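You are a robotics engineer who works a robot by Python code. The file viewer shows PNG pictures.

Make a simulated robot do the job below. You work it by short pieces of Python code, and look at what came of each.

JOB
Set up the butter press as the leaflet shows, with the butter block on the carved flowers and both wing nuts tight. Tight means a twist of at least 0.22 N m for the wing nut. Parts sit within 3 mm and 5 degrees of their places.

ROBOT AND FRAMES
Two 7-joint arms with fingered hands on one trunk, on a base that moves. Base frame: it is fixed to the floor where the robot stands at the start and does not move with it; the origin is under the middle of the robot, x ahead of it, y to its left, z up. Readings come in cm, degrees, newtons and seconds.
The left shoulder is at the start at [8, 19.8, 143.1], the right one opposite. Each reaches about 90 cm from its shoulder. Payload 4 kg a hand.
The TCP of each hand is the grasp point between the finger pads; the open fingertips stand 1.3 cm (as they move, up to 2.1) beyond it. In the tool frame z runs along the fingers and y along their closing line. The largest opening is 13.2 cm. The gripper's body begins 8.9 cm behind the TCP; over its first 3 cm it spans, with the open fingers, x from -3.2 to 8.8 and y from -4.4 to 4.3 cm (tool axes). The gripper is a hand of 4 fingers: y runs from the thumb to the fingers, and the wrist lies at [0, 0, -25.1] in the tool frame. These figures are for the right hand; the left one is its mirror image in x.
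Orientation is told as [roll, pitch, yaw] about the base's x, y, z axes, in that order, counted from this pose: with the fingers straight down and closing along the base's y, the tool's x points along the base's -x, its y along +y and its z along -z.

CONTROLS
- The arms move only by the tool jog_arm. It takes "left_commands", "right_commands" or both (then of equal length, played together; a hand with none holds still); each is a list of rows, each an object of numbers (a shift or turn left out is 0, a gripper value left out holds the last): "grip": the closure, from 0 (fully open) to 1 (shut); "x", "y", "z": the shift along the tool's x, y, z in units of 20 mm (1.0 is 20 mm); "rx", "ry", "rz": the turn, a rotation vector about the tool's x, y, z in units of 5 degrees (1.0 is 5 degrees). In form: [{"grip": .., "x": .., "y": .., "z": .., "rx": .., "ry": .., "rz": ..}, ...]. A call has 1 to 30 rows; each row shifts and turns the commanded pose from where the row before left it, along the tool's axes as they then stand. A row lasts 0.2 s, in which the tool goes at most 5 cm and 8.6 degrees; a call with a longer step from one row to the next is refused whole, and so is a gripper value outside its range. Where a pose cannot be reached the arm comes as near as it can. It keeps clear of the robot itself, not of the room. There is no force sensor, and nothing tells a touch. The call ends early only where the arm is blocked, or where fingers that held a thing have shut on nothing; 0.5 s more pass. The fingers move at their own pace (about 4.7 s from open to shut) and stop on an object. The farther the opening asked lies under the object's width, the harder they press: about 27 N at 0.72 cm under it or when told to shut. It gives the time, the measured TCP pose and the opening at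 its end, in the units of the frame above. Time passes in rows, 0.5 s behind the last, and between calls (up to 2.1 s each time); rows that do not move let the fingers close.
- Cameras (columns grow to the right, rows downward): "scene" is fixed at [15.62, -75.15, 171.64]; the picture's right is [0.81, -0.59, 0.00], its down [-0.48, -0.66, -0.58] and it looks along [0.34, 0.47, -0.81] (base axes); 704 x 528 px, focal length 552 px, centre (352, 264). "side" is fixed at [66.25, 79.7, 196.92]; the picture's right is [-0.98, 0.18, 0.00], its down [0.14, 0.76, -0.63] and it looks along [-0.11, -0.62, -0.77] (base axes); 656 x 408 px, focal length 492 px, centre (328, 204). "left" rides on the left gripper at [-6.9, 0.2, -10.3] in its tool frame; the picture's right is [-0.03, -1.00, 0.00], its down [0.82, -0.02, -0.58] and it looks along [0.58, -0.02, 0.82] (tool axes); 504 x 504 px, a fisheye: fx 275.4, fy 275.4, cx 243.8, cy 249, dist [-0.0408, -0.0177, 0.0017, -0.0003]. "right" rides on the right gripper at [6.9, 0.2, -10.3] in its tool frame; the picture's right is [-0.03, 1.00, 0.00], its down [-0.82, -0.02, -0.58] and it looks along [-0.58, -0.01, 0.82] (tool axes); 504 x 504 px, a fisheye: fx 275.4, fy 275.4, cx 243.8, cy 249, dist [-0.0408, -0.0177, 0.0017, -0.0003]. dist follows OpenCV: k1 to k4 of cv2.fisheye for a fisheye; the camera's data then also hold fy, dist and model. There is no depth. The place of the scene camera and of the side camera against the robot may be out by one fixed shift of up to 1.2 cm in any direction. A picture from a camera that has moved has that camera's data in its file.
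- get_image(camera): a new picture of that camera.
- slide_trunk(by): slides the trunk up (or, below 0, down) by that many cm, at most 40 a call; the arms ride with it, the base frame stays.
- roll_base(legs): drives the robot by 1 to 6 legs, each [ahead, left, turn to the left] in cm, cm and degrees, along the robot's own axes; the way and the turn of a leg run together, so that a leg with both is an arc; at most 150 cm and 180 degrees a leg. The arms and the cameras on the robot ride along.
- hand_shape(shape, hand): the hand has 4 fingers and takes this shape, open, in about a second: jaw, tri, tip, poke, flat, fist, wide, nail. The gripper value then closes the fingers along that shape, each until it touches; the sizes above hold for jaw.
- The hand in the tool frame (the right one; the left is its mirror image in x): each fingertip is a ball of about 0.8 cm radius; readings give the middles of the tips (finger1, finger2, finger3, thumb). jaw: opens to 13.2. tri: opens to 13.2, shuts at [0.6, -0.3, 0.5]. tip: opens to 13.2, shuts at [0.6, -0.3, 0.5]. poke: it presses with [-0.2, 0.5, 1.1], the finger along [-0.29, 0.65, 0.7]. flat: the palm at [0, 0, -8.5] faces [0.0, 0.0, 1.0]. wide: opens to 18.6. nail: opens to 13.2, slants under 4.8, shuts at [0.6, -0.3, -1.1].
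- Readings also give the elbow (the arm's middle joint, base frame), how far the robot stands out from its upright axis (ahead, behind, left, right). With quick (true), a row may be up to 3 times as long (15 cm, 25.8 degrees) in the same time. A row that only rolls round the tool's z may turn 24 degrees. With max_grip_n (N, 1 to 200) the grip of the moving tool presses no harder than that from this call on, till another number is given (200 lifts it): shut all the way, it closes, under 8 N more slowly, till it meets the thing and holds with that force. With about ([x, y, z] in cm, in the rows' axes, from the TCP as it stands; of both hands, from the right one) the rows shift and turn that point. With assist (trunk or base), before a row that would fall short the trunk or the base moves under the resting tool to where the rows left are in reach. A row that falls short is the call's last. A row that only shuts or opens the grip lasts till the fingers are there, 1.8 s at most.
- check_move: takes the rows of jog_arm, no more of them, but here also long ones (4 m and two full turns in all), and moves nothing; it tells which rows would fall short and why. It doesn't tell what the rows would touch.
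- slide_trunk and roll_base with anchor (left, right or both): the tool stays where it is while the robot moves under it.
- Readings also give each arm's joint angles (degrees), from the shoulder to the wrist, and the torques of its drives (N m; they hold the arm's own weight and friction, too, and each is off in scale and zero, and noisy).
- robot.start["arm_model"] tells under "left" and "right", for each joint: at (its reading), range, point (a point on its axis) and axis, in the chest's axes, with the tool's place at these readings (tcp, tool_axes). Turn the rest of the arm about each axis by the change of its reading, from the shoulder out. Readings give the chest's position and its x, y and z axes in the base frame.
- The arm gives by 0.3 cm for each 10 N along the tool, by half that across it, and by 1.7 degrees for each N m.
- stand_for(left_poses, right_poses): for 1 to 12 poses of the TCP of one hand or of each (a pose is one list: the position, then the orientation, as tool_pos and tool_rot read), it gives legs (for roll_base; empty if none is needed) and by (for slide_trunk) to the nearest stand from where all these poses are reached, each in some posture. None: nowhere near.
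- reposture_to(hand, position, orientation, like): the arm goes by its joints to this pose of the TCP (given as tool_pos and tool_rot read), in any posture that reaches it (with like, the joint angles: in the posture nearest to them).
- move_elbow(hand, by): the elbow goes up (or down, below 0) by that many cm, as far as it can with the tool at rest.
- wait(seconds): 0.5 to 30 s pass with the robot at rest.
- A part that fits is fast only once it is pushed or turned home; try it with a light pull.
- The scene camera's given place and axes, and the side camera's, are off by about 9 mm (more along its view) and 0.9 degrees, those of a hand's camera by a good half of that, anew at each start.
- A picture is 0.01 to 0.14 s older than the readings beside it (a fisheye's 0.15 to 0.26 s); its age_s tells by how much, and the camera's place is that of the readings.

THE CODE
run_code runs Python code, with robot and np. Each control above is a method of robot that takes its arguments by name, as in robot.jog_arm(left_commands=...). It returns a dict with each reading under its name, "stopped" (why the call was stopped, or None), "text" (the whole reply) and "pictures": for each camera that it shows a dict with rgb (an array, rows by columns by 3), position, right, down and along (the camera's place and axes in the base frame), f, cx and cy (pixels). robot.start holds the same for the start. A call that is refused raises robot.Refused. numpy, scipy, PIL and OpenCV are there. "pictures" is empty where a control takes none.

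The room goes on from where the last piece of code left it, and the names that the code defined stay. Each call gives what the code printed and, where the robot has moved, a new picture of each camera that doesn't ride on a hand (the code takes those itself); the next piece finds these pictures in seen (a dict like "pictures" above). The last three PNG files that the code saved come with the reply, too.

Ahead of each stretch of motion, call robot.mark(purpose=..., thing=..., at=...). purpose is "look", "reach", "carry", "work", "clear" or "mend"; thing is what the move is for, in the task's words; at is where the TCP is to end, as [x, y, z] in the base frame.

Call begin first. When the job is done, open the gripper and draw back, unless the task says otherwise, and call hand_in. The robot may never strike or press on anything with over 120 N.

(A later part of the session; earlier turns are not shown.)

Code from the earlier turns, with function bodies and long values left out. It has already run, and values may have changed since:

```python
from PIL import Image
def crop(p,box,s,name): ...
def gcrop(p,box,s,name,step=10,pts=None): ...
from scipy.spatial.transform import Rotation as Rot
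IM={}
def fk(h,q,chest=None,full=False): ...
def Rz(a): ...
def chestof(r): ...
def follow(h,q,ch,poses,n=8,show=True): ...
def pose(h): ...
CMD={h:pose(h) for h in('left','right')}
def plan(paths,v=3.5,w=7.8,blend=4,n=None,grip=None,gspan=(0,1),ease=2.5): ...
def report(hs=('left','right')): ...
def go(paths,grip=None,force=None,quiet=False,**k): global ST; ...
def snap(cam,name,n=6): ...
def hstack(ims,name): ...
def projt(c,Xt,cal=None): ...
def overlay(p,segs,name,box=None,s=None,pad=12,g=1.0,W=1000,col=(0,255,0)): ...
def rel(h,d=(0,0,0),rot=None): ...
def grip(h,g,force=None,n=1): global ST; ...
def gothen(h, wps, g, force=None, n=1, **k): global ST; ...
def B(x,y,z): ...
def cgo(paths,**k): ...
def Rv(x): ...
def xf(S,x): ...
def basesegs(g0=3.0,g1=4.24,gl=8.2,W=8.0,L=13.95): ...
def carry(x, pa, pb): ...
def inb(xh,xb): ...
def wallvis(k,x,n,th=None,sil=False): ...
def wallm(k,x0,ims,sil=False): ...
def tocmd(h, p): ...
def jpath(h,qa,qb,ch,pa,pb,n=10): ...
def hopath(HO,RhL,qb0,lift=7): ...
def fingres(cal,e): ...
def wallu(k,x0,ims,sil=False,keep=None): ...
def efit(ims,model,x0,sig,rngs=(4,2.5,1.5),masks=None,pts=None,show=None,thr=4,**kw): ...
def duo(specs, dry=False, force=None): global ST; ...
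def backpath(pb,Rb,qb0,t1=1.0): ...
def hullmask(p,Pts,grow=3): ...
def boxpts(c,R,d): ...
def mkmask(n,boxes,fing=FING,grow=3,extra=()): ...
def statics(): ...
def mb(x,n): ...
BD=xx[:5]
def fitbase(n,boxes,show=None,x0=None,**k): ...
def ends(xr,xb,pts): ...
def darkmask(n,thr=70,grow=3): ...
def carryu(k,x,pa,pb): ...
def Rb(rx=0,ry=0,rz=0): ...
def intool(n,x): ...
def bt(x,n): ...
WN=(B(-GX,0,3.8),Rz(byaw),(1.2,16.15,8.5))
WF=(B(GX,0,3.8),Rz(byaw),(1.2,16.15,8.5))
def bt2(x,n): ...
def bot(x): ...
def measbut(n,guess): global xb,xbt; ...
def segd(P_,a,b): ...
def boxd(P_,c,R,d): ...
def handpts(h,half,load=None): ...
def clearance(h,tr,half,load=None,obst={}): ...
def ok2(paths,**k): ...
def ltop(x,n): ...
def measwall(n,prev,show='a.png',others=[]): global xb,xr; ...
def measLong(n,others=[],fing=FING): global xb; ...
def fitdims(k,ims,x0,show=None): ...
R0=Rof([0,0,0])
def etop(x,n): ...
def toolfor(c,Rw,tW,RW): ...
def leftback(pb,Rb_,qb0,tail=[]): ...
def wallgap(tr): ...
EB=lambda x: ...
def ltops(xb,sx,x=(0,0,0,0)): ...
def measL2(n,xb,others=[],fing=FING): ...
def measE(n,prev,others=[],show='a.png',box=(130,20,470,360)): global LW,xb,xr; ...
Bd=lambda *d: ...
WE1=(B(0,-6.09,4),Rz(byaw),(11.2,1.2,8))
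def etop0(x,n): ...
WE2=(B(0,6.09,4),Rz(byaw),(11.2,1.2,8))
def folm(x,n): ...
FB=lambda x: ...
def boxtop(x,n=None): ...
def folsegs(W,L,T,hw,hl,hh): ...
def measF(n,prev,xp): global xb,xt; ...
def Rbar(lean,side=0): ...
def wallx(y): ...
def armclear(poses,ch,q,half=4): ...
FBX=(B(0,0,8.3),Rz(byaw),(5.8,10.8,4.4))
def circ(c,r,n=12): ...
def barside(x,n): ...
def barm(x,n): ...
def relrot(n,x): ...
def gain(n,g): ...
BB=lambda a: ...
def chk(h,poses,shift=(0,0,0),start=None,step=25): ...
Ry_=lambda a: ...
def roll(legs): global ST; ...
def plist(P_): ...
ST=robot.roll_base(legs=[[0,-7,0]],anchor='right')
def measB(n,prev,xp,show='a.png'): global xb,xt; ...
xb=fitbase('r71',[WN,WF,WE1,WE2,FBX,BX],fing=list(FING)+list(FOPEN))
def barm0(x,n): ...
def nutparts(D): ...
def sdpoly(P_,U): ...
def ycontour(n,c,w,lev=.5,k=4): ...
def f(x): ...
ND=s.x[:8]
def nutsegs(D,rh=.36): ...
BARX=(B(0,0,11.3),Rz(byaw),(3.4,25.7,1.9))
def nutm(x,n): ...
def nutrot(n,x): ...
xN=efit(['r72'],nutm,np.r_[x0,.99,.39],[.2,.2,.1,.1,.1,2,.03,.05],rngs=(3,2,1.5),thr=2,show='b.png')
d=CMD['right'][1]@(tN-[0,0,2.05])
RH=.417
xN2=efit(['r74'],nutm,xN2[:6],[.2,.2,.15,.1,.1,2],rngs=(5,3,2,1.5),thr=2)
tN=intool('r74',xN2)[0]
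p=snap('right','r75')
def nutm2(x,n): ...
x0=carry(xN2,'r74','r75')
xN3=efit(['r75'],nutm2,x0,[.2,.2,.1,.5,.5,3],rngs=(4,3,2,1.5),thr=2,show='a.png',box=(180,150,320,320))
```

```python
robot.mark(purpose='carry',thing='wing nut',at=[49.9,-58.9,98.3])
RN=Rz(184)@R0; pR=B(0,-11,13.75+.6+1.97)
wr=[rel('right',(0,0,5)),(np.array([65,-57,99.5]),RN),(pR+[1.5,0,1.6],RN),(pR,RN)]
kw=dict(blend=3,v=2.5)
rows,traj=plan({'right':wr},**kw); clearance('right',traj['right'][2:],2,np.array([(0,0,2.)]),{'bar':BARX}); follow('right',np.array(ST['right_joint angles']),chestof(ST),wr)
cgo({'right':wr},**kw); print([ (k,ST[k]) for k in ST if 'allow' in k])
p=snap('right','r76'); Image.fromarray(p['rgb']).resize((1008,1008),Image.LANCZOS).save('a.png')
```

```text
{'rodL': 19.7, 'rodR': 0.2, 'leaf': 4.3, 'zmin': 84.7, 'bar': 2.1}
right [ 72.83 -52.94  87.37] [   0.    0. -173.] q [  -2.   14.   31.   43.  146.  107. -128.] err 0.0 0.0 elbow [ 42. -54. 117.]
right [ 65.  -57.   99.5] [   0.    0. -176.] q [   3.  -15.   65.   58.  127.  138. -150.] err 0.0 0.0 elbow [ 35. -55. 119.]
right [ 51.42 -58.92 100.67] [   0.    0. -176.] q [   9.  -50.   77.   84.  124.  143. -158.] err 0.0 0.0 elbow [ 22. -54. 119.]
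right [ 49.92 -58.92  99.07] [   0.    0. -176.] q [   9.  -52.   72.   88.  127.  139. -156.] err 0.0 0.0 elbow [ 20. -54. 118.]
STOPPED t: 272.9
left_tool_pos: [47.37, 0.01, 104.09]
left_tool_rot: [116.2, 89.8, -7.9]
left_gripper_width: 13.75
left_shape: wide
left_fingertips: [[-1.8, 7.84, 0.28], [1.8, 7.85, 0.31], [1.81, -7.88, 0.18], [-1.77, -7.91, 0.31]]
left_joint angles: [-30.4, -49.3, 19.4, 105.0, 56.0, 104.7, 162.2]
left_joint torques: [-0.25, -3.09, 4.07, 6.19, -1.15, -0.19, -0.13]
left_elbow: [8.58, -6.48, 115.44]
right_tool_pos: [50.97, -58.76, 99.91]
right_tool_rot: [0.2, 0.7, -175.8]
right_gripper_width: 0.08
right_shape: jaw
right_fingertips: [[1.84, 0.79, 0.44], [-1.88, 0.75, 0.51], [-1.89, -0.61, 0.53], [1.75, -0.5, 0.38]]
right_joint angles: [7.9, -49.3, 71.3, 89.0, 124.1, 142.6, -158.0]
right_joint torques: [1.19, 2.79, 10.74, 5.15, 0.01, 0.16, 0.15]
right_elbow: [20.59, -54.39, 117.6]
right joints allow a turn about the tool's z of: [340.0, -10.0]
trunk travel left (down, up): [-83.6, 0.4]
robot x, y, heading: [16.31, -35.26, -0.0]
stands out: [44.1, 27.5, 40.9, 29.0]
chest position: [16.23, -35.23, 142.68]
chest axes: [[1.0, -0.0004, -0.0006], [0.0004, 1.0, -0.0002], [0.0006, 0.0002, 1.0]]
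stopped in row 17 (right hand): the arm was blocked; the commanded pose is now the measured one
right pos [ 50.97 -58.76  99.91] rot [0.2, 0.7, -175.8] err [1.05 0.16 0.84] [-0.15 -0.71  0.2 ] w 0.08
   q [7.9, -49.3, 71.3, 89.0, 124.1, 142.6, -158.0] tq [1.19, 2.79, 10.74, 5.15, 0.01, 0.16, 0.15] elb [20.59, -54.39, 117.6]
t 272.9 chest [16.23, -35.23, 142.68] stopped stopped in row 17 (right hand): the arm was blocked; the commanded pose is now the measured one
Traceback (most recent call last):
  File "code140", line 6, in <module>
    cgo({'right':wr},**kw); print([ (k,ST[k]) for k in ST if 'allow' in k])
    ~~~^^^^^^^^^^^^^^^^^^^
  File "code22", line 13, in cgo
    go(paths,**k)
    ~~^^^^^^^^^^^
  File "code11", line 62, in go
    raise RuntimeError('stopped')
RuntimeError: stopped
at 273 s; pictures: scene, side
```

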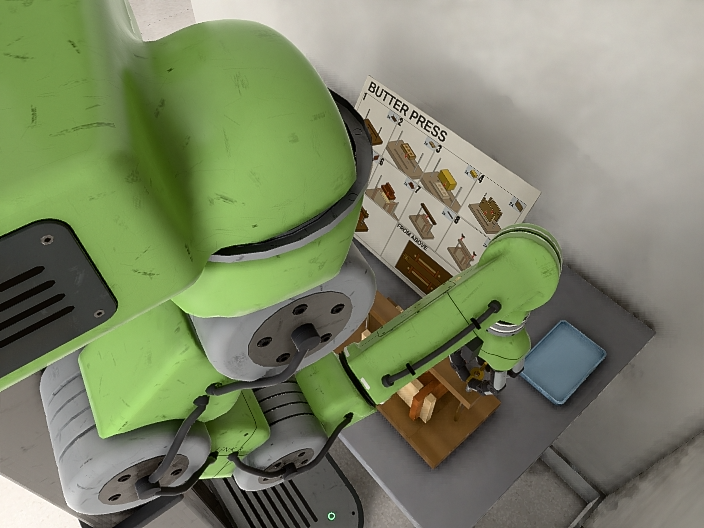

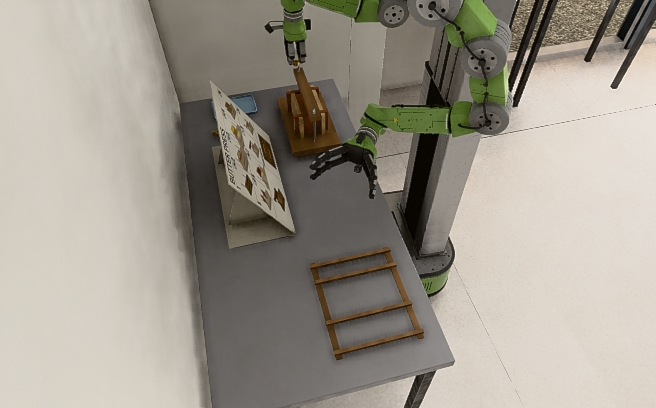

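```python
p=snap('right','r76'); Image.fromarray(p['rgb']).resize((1008,1008),Image.LANCZOS).save('a.png')
for s in[(0,0,0),(-1,0,0),(-2,0,0),(-4,0,0),(-2,3,0),(-4,3,0),(-4,6,0),(-6,6,0),(0,-2,0),(0,-4,0),(0,0,-2.5)]:
    s=np.array(s,float); rows,traj=plan({'right':[(pR+s,RN)]},v=.7); r=robot.check_move(right_commands=rows['right']); print(s,len(rows['right']),r['text'].split('\n')[0][:300])
print(fk('right',np.array(ST['right_joint angles']),chestof(ST),True)[2].round(1))
crop(seen['scene'],(0,200,380,528),3,'b.png');
```

```text
[0. 0. 0.] 5 every row is in reach
[-1.  0.  0.] 6 every row is in reach
[-2.  0.  0.] 7 right hand would fall short: row 5 (row 5: the arm would meet the robot's body; short by 0.6 cm and 0.0 degrees; another posture of the arm reaches the last pose; with assist the robot looks for a place from which the rows are in reach)
[-4.  0.  0.] 10 right hand would fall short: row 6, 7, 8, 9 (row 6: the arm would meet the robot's body; short by 0.7 cm and 0.0 degrees; another posture of the arm reaches the last pose; with assist the robot looks for a place from which the rows are in reach)
[-2.  3.  0.] 9 every row is in reach
[-4.  3.  0.] 11 every row is in reach
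[-4.  6.  0.] 14 every row is in reach
[-6.  6.  0.] 16 every row is in reach
[ 0. -2.  0.] 7 every row is in reach
[ 0. -4.  0.] 9 every row is in reach
[ 0.   0.  -2.5] 8 every row is in reach
[[ 24.  -54.8 152.7]
 [ 24.  -54.8 142.7]
 [ 11.4 -53.1 131.8]
 [ 20.9 -54.4 117.6]
 [ 31.3 -55.8 117.7]
 [ 50.4 -58.5 125.2]
 [ 50.5 -58.5 118.2]]
at 273 s; pictures: scene, side, a.png, b.png
```

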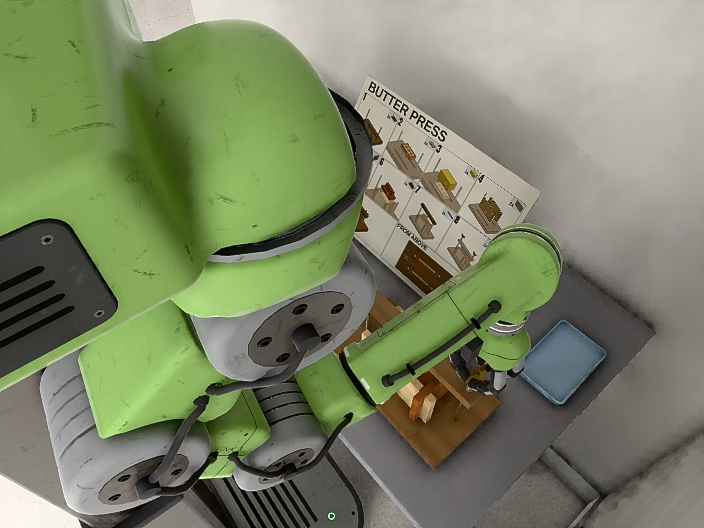

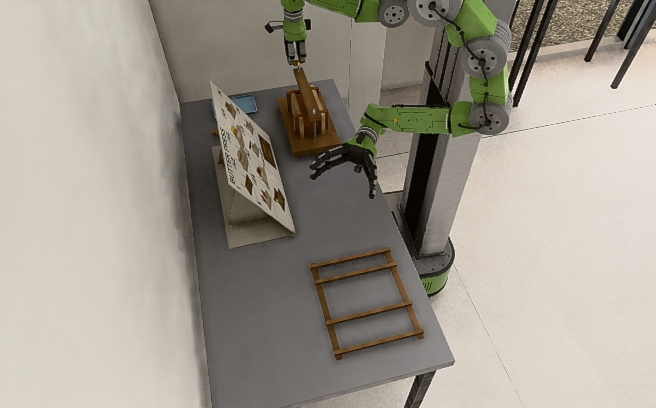

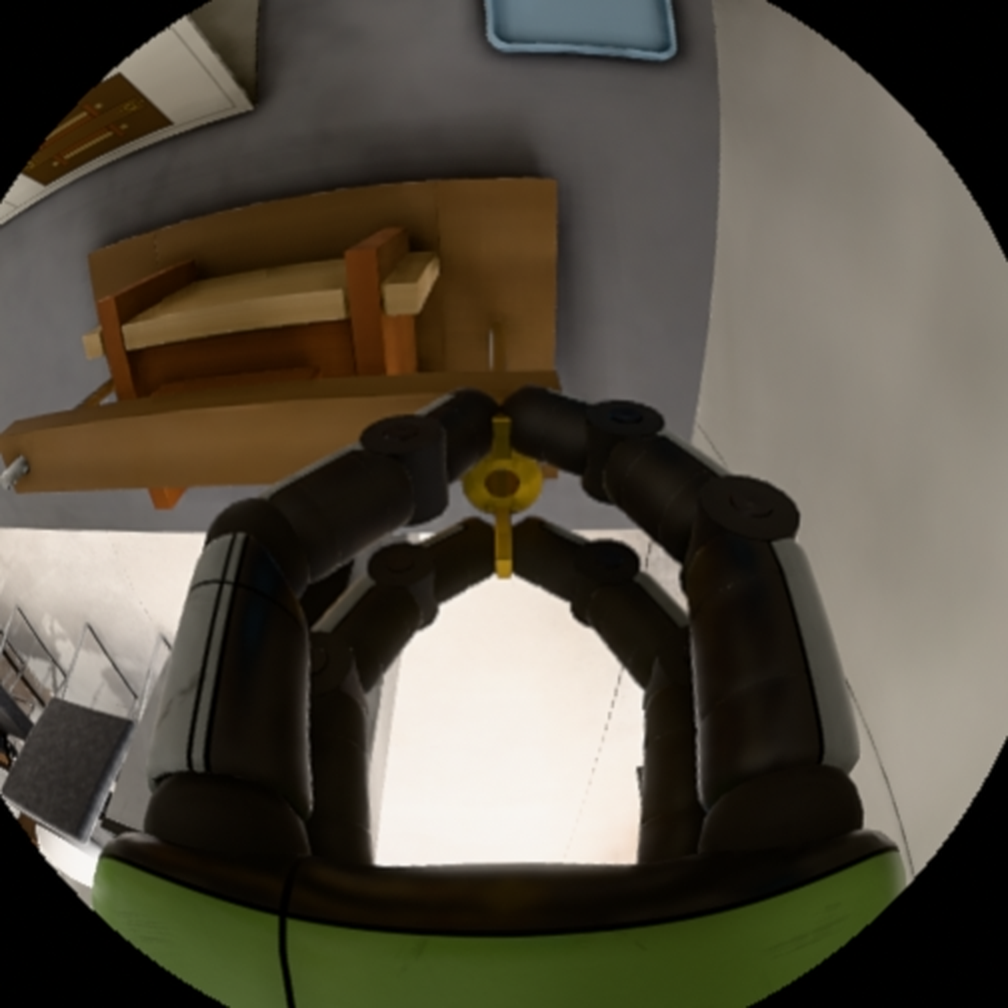

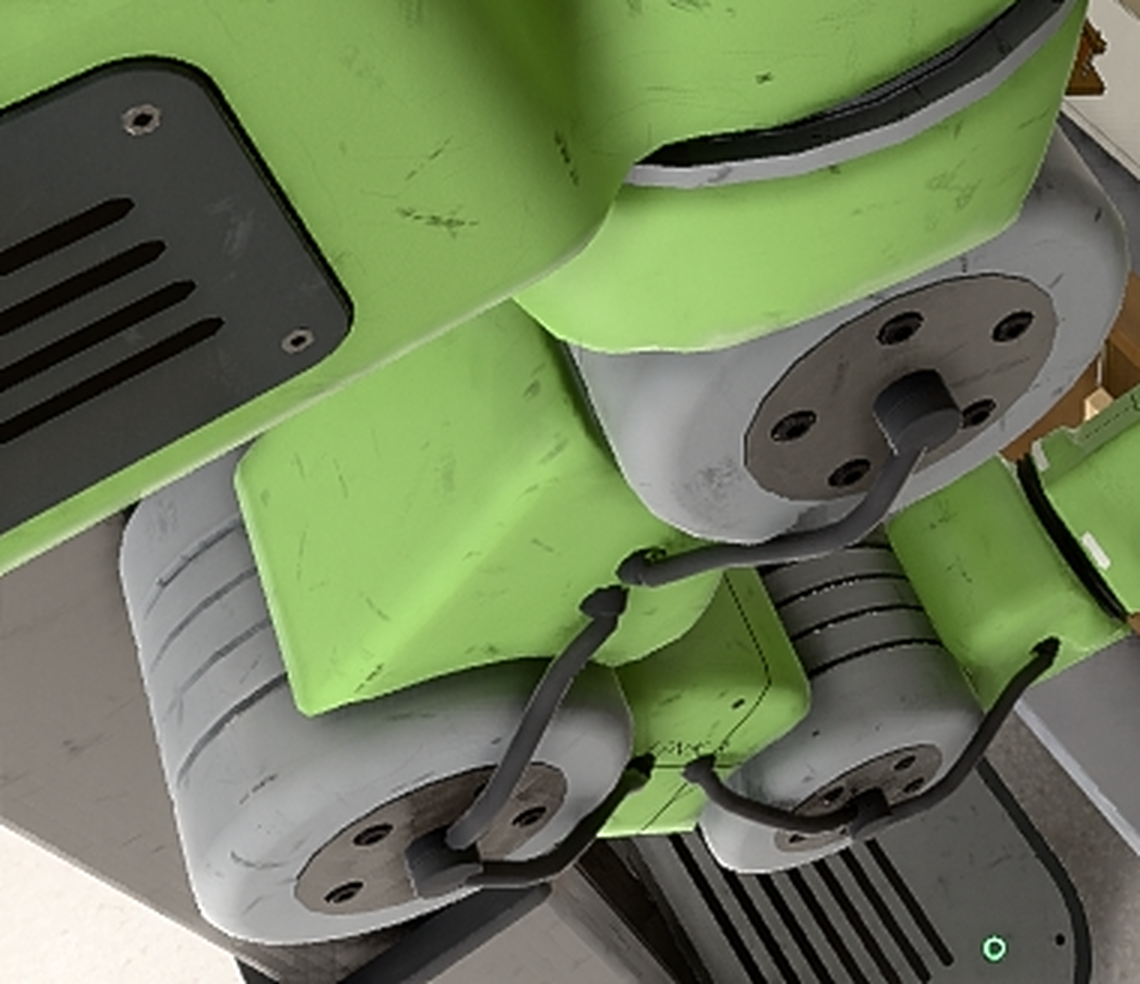

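```python
ST=robot.roll_base(legs=[[0,-5,0]],anchor='right'); print(ST['stopped'],ST['robot x, y, heading'])
for h in CMD: CMD[h]=pose(h)
report(['right'])
RN=Rz(195)@R0
cgo({'right':[(pR+[0,0,.3],RN),(pR,RN)]},v=.6,blend=.2); print([(k,ST[k]) for k in ST if 'allow' in k])
FSH=[np.array(q)*1.5 for q in ([(130,880),(150,600),(200,510),(355,420),(460,380),(545,378),(670,405),(810,490),(875,780),(870,880),(625,880),(630,700),(560,620),(505,590),(440,630),(380,720),(380,880)],)]
def measN(n,prev,xp,sg,show='a.png',fing=None,others=[],free=False):
    global xb,xt
    fing=FSH if fing is None else fing
    p=snap('right',n,8)
    x=efit([n],nutm2,carry(xp,prev,n),[.1,.1,.3 if free else .03,1.5,1.5,3],rngs=(3,2,1.5),thr=2)
    xb=fitbase(n,[WN,WF,WE1,WE2,FBX,BARX]+others,fing=fing)
    xt=efit([n],boxtop,xb,[.15,.15,.1,.1,.1,.4],rngs=(2.5,1.5,1.5),masks={n:mkmask(n,[FBX,BARX]+others,fing=fing)})
    print('nut in tool',intool(n,x)[0],nutrot(n,x),'| vs rod (base fit)',inb(x,xb)[0]-[0,sg*11,0],'(rim fit)',inb(x,xt)[0]-[0,sg*11,0],'axis',(Rv(x[3:6])[:,2]*57.3)[:2])
    overlay(p,np.vstack([xf(basesegs(*BD),xb)[8:],boxtop(xt),nutm2(x,0),xf(barm(np.array([0,0,12.17,0,0,0]),0)[:4],xb)]),show,box=(60,40,440,340),s=3)
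    return x
xN4=measN('r77','r75',xN3,-1)
ps=snap('scene','s16',4); pd=snap('side','d15',4)
hstack([gcrop(ps,(440,345,510,415),8,'/tmp/x.jpg'),gcrop(pd,(275,40,325,90),11.2,'/tmp/x.jpg')],'b.png')
```

```text
None [16.1, -40.39, 0.1]
right pos [ 50.85 -58.45  99.86] rot [0.2, 0.8, -175.7] err [0. 0. 0.] [0. 0. 0.] w 0.08
   q [-3.0, -48.5, 69.6, 90.6, 122.7, 144.2, -148.5] tq [0.36, 2.15, 10.46, 5.3, 0.08, 0.03, 0.15] elb [21.25, -60.33, 117.26]
t 274.8 chest [16.21, -40.04, 142.73] stopped None
5 rows
right pos [ 50.04 -59.09  99.13] rot [0.1, -0.2, -164.9] err [ 0.12 -0.17  0.06] [-0.15  0.17  0.1 ] w 0.08
   q [-1.9, -50.8, 70.7, 89.7, 124.6, 141.7, -158.5] tq [-0.14, 1.8, 10.39, 5.55, 0.02, 0.11, 0.25] elb [20.51, -60.1, 117.55]
t 276.2 chest [16.15, -40.19, 142.57] stopped None
[("right joints allow a turn about the tool's z of", [350.0, -20.0])]
fit [49.958, -59.268, 97.309, -0.083, 0.296, 15.358] n {'r77': 59} medres 0.28 sd [0.02 0.01 0.02 0.54 0.42 0.34]
fit [49.04, -48.04, 82.727, -0.004, 0.003, 3.931] n {'r77': 87} medres 0.08 sd [0.01 0.01 0.05 0.1  0.1  0.05]
fit [49.093, -48.026, 82.756, -0.003, -0.013, 3.894] n {'r77': 84} medres 0.17 sd [0.01 0.02 0.03 0.08 0.08 0.07]
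nut in tool [-0.06  0.07  1.92] [-0.1  -0.06 -0.12] | vs rod (base fit) [ 0.15 -0.27 14.58] (rim fit) [ 0.1  -0.28 14.55] axis [0.26 0.16]
box (60, 40, 440, 340) s 3
at 276 s; pictures: scene, side, a.png, b.png
```

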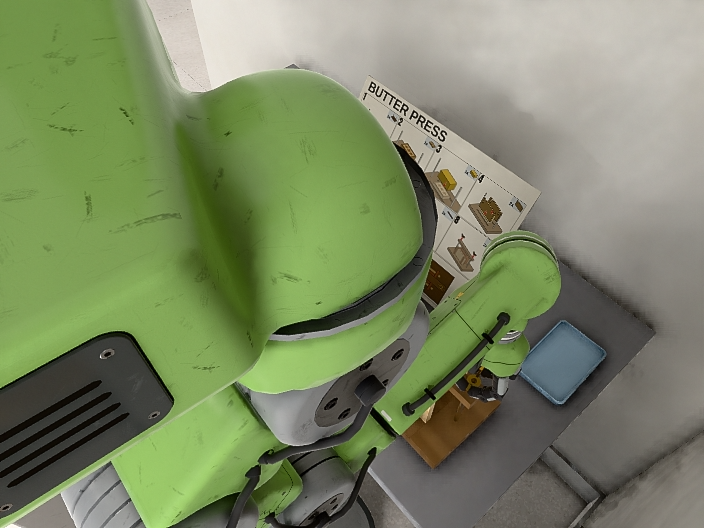

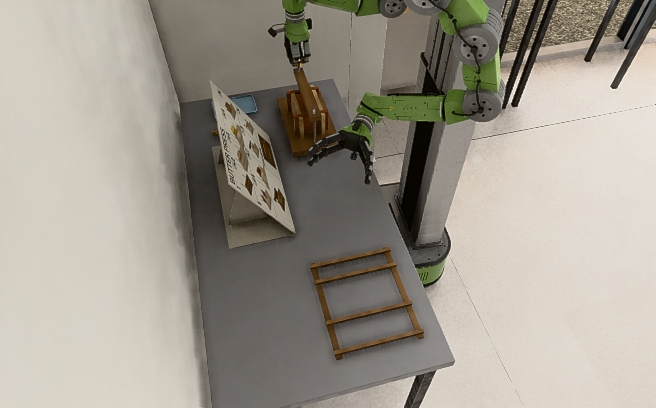

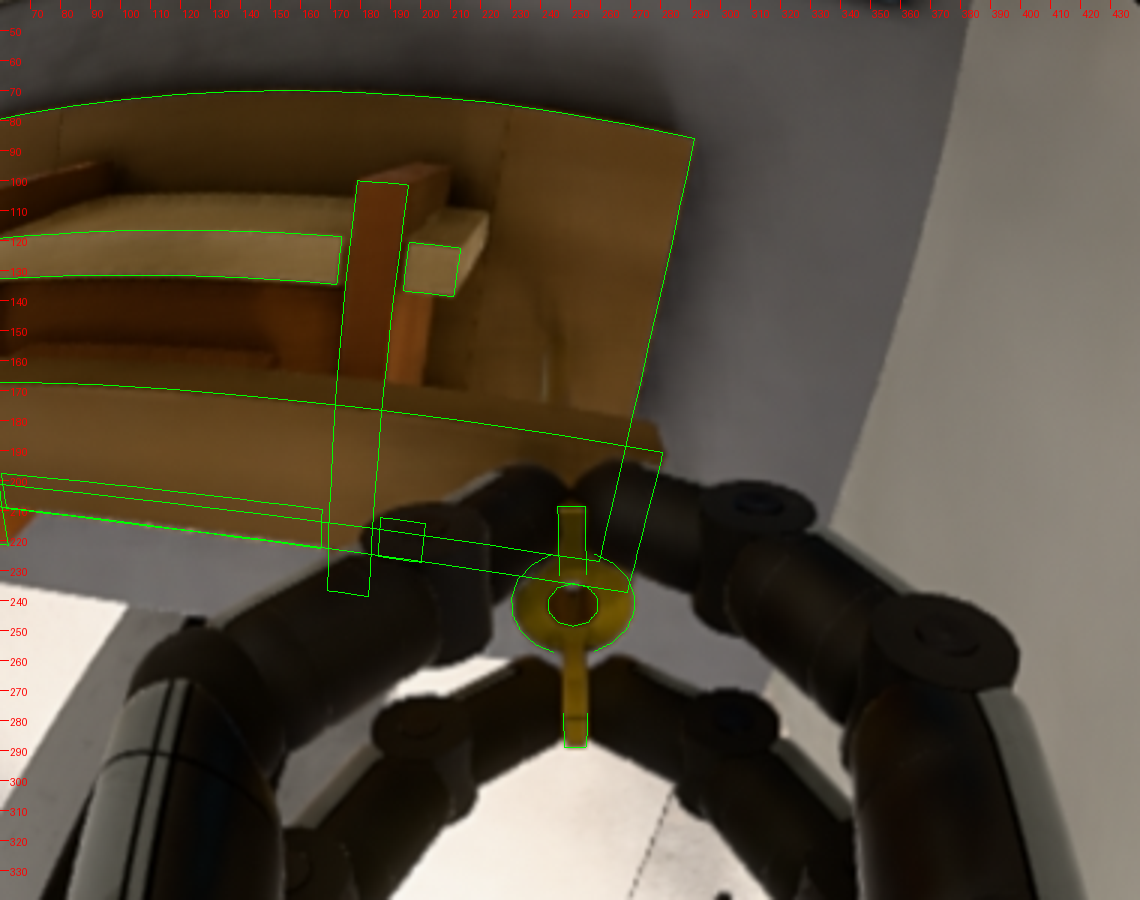

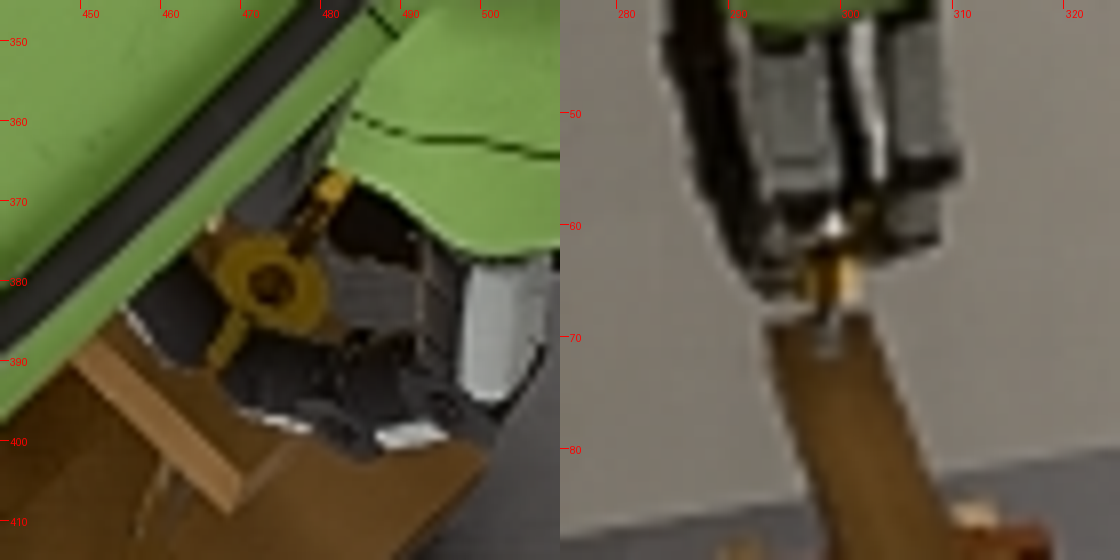

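```python
go({'right':[rel('right',Bd(-.13,.24,-.62))]},v=.25)
xN5=measN('r78','r77',xN4,-1)
hstack([overlay(IM[n],nutm2(x,0),None,box=(215,185,285,300),s=8) for n,x in(('r75',xN3),('r78',xN5))],'b.png')
```

```text
6 rows
right pos [ 50.01 -58.83  98.6 ] rot [0.1, -0.2, -164.9] err [ 0.24 -0.15  0.15] [-0.15  0.17  0.1 ] w 0.08
   q [-2.5, -50.4, 69.0, 90.4, 125.6, 140.4, -156.9] tq [0.58, 1.56, 9.3, 5.28, 0.12, 0.12, 0.28] elb [19.69, -59.98, 117.05]
t 277.7 chest [16.15, -40.19, 142.57] stopped None
fit [49.918, -59.019, 96.605, -0.11, 0.138, 15.544] n {'r78': 61} medres 0.28 sd [0.02 0.01 0.02 0.5  0.41 0.3 ]
fit [49.212, -48.06, 82.629, -0.016, 0.006, 3.842] n {'r78': 90} medres 0.08 sd [0.01 0.01 0.04 0.1  0.1  0.05]
fit [49.258, -48.038, 82.664, -0.027, -0.016, 3.694] n {'r78': 86} medres 0.21 sd [0.01 0.02 0.03 0.08 0.08 0.08]
nut in tool [-0.07  0.07  1.93] [ 0.03 -0.06 -0.48] | vs rod (base fit) [-0.03  0.01 13.97] (rim fit) [-0.05 -0.01 13.94] axis [0.1  0.14]
box (60, 40, 440, 340) s 3
box (215, 185, 285, 300) s 8
box (215, 185, 285, 300) s 8
at 278 s; pictures: scene, side, a.png, b.png
```

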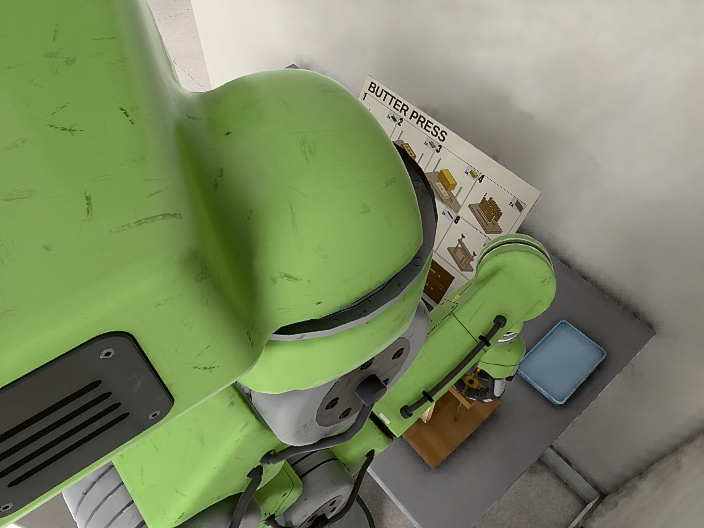

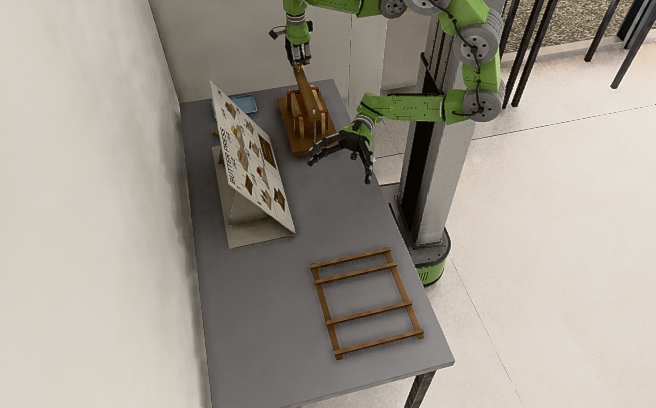

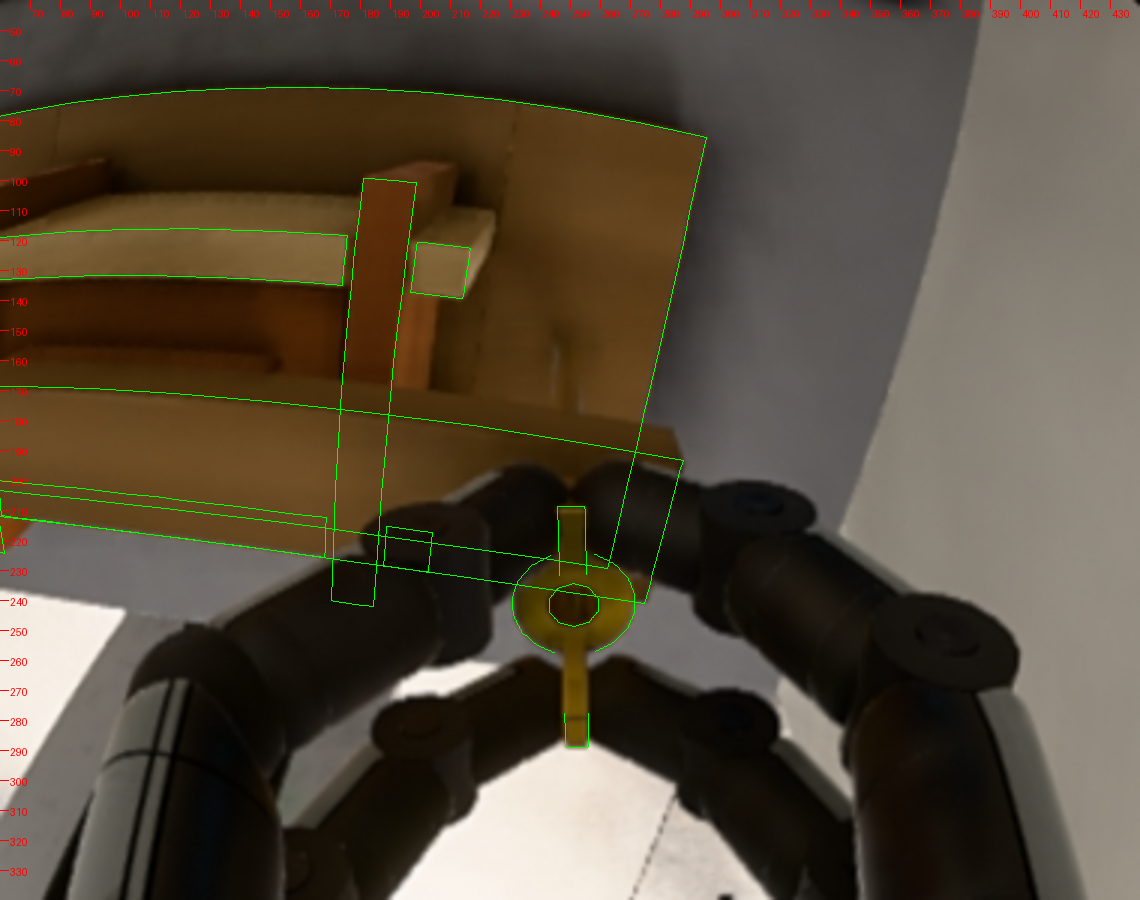

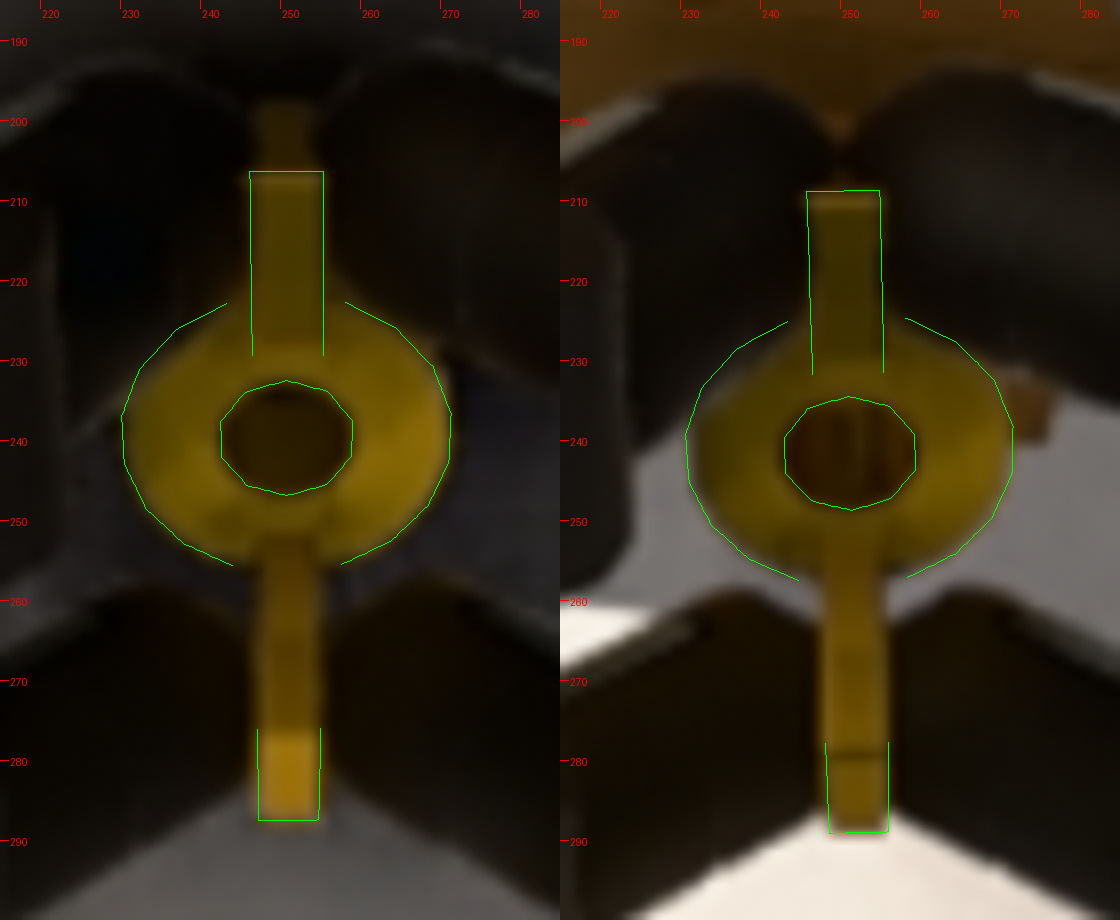

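```python
def tq(n=6):
    L=[]
    for i in range(n):
        r=robot.get_image(camera='side'); 
        if 'right_joint torques' in r: L.append(r['right_joint torques'])
    return (np.mean(L,0),np.std(L,0)) if L else None
print(tq())
robot.mark(purpose='work',thing='wing nut',at=[49.9,-58.9,96.9])
go({'right':[rel('right',Bd(.02,-.02,-.48))]},v=.15)
xN6=measN('r79','r78',xN5,-1); print(ST['right_fingertips'])
```

```text
None
6 rows
right pos [ 49.99 -58.94  98.1 ] rot [0.0, -0.2, -164.9] err [ 0.2  -0.24  0.13] [-0.05  0.19  0.1 ] w 0.08
   q [-2.3, -49.9, 67.9, 90.5, 126.4, 139.4, -156.3] tq [0.48, 0.95, 9.85, 5.16, -0.18, 0.02, 0.2] elb [19.79, -60.17, 117.1]
t 279.2 chest [16.16, -40.16, 142.57] stopped None
fit [49.977, -58.953, 96.206, 0.741, 0.117, 16.019] n {'r79': 61} medres 0.18 sd [0.02 0.01 0.02 0.47 0.41 0.27]
fit [49.22, -47.997, 82.714, -0.006, 0.001, 3.981] n {'r79': 91} medres 0.07 sd [0.01 0.01 0.04 0.1  0.1  0.05]
fit [49.256, -47.962, 82.745, -0.012, -0.008, 3.89] n {'r79': 77} medres 0.15 sd [0.02 0.02 0.03 0.08 0.08 0.08]
nut in tool [-0.06  0.05  1.94] [ 0.76  0.02 -0.82] | vs rod (base fit) [-0.01  0.02 13.49] (rim fit) [-0.02 -0.02 13.46] axis [ 0.32 -0.68]
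box (60, 40, 440, 340) s 3
[[1.84, 0.79, 0.44], [-1.88, 0.75, 0.51], [-1.89, -0.61, 0.53], [1.75, -0.5, 0.38]]
at 279 s; pictures: scene, side, a.png
```

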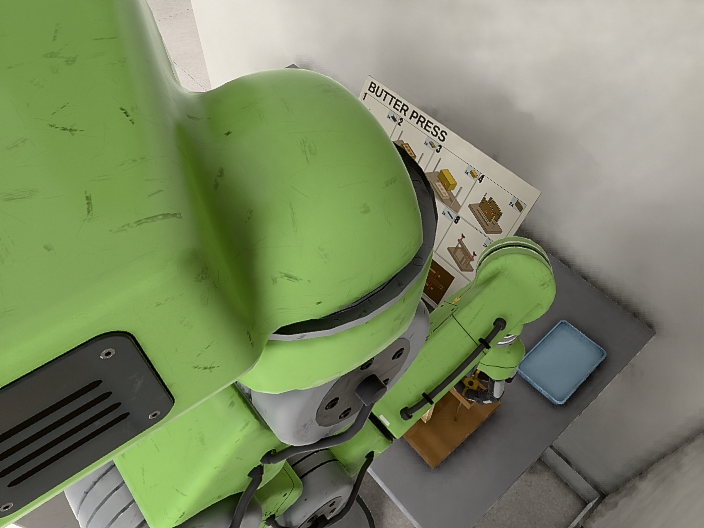

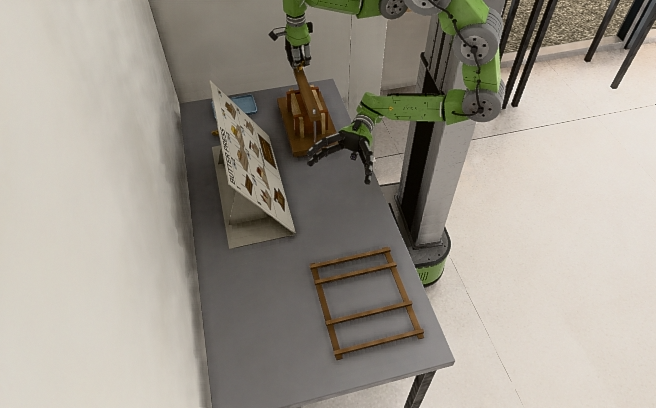

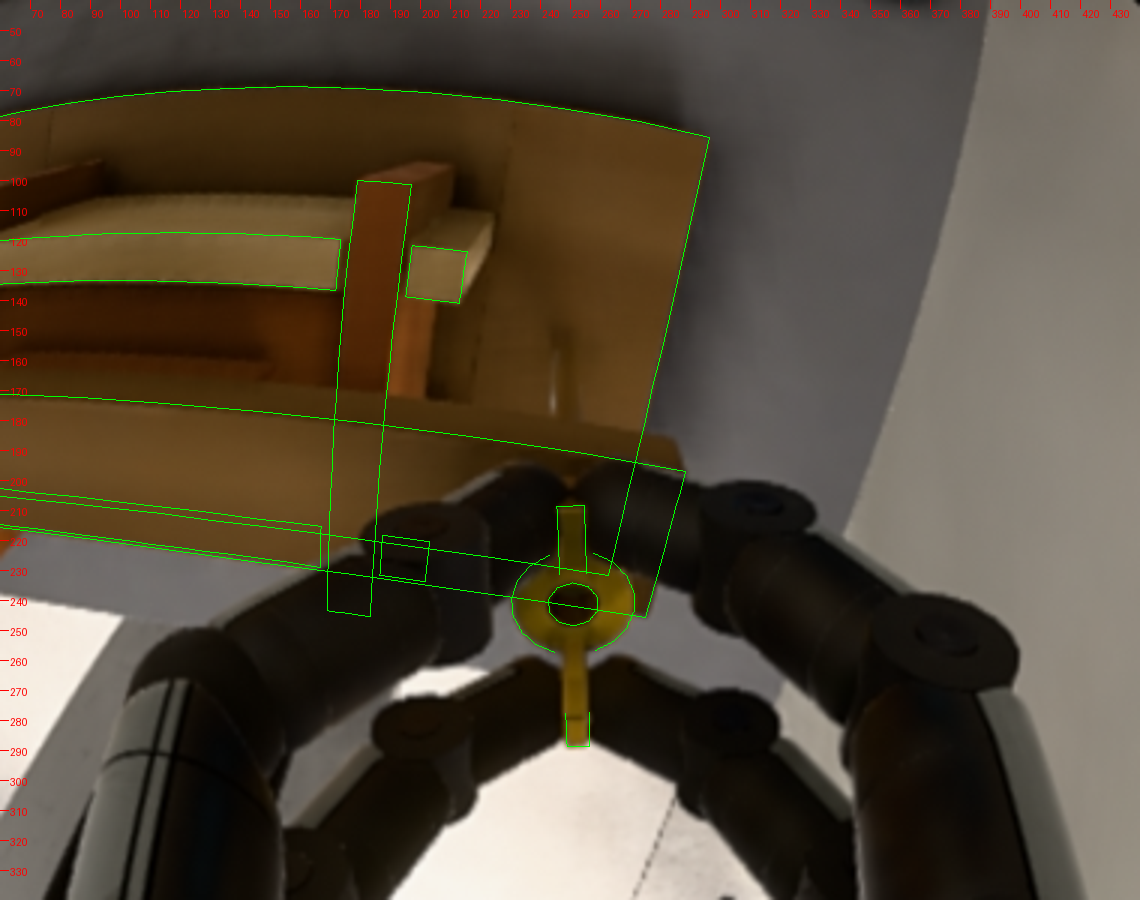

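```python
go({'right':[rel('right',Bd(0,0,-.2))]},v=.15)
xN7=measN('r80','r79',xN6,-1); print(ST['right_fingertips'])
hstack([overlay(IM[n],nutm2(x,0),None,box=(215,185,285,300),s=7) for n,x in(('r79',xN6),('r80',xN7))],'a.png')
```

```text
4 rows
right pos [ 49.93 -58.82  97.85] rot [0.0, -0.2, -164.9] err [ 0.14 -0.12  0.08] [-0.05  0.19  0.1 ] w 0.08
   q [-2.3, -49.6, 67.2, 90.5, 126.9, 138.8, -155.9] tq [0.65, 0.8, 9.13, 4.91, -0.22, 0.07, 0.23] elb [20.04, -60.29, 116.86]
t 280.2 chest [16.16, -40.18, 142.57] stopped None
fit [49.84, -58.893, 95.878, 0.674, 0.199, 16.07] n {'r80': 61} medres 0.14 sd [0.02 0.01 0.02 0.47 0.41 0.28]
fit [49.068, -47.929, 82.613, -0.015, 0.008, 4.028] n {'r80': 91} medres 0.07 sd [0.01 0.01 0.05 0.1  0.1  0.05]
fit [49.124, -47.916, 82.634, -0.016, 0.002, 3.896] n {'r80': 80} medres 0.2 sd [0.01 0.02 0.03 0.08 0.08 0.08]
nut in tool [-0.06  0.06  1.94] [ 0.69 -0.03 -0.83] | vs rod (base fit) [-0.    0.01 13.26] (rim fit) [-0.03 -0.   13.24] axis [ 0.38 -0.59]
box (60, 40, 440, 340) s 3
[[1.84, 0.79, 0.44], [-1.88, 0.75, 0.51], [-1.89, -0.61, 0.53], [1.75, -0.5, 0.38]]
box (215, 185, 285, 300) s 7
box (215, 185, 285, 300) s 7
at 280 s; pictures: scene, side, a.png
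```

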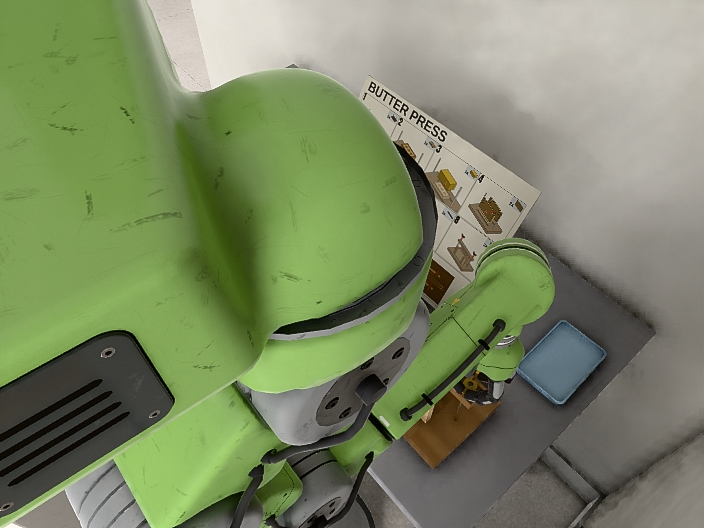

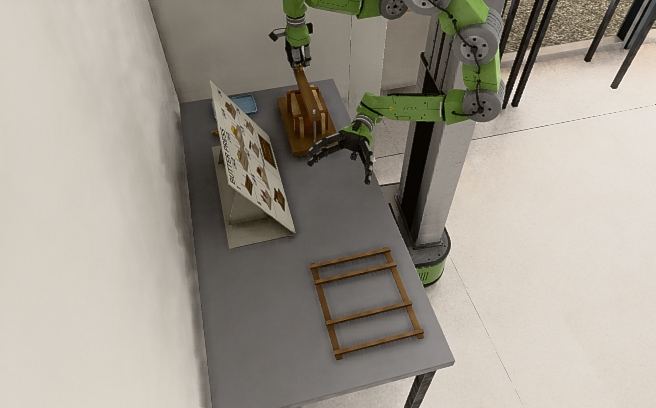

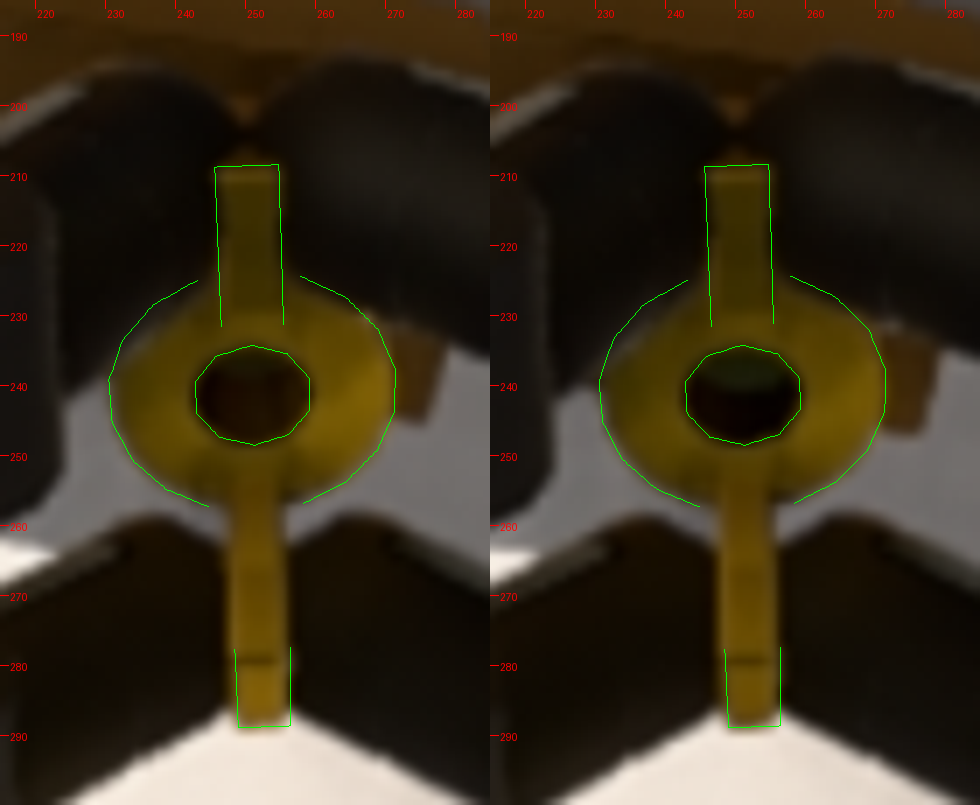

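```python
go({'right':[rel('right',Bd(0,0,-.16))]},v=.15)
xN8=measN('r81','r80',xN7,-1); print(ST['right_fingertips'])
hstack([gcrop(gain(n,2),(215,185,285,300),7,'/tmp/x.jpg') for n in('r80','r81')],'a.png')
```

```text
3 rows
right pos [ 49.92 -58.78  97.66] rot [0.1, -0.1, -164.8] err [ 0.13 -0.08  0.05] [-0.12  0.07  0.2 ] w 0.08
   q [-2.4, -49.6, 66.9, 90.7, 127.0, 138.5, -155.6] tq [0.56, 0.04, 8.76, 5.17, -0.08, 0.26, 0.27] elb [19.86, -60.15, 116.88]
t 281.1 chest [16.22, -40.08, 142.65] stopped None
fit [49.894, -58.925, 95.909, 0.566, 0.291, 16.14] n {'r81': 61} medres 0.15 sd [0.02 0.01 0.02 0.46 0.43 0.27]
fit [49.134, -47.961, 82.768, 0.001, -0.001, 3.919] n {'r81': 92} medres 0.08 sd [0.01 0.01 0.04 0.1  0.1  0.05]
fit [49.184, -47.941, 82.801, -0.013, -0.01, 3.829] n {'r81': 80} medres 0.2 sd [0.01 0.02 0.03 0.08 0.08 0.08]
nut in tool [-0.05  0.06  1.94] [ 0.63 -0.17 -0.97] | vs rod (base fit) [ 0.01  0.01 13.14] (rim fit) [-0.02 -0.01 13.11] axis [ 0.44 -0.46]
box (60, 40, 440, 340) s 3
[[1.84, 0.79, 0.44], [-1.88, 0.75, 0.51], [-1.89, -0.61, 0.53], [1.75, -0.5, 0.38]]
at 281 s; pictures: scene, side, a.png
```

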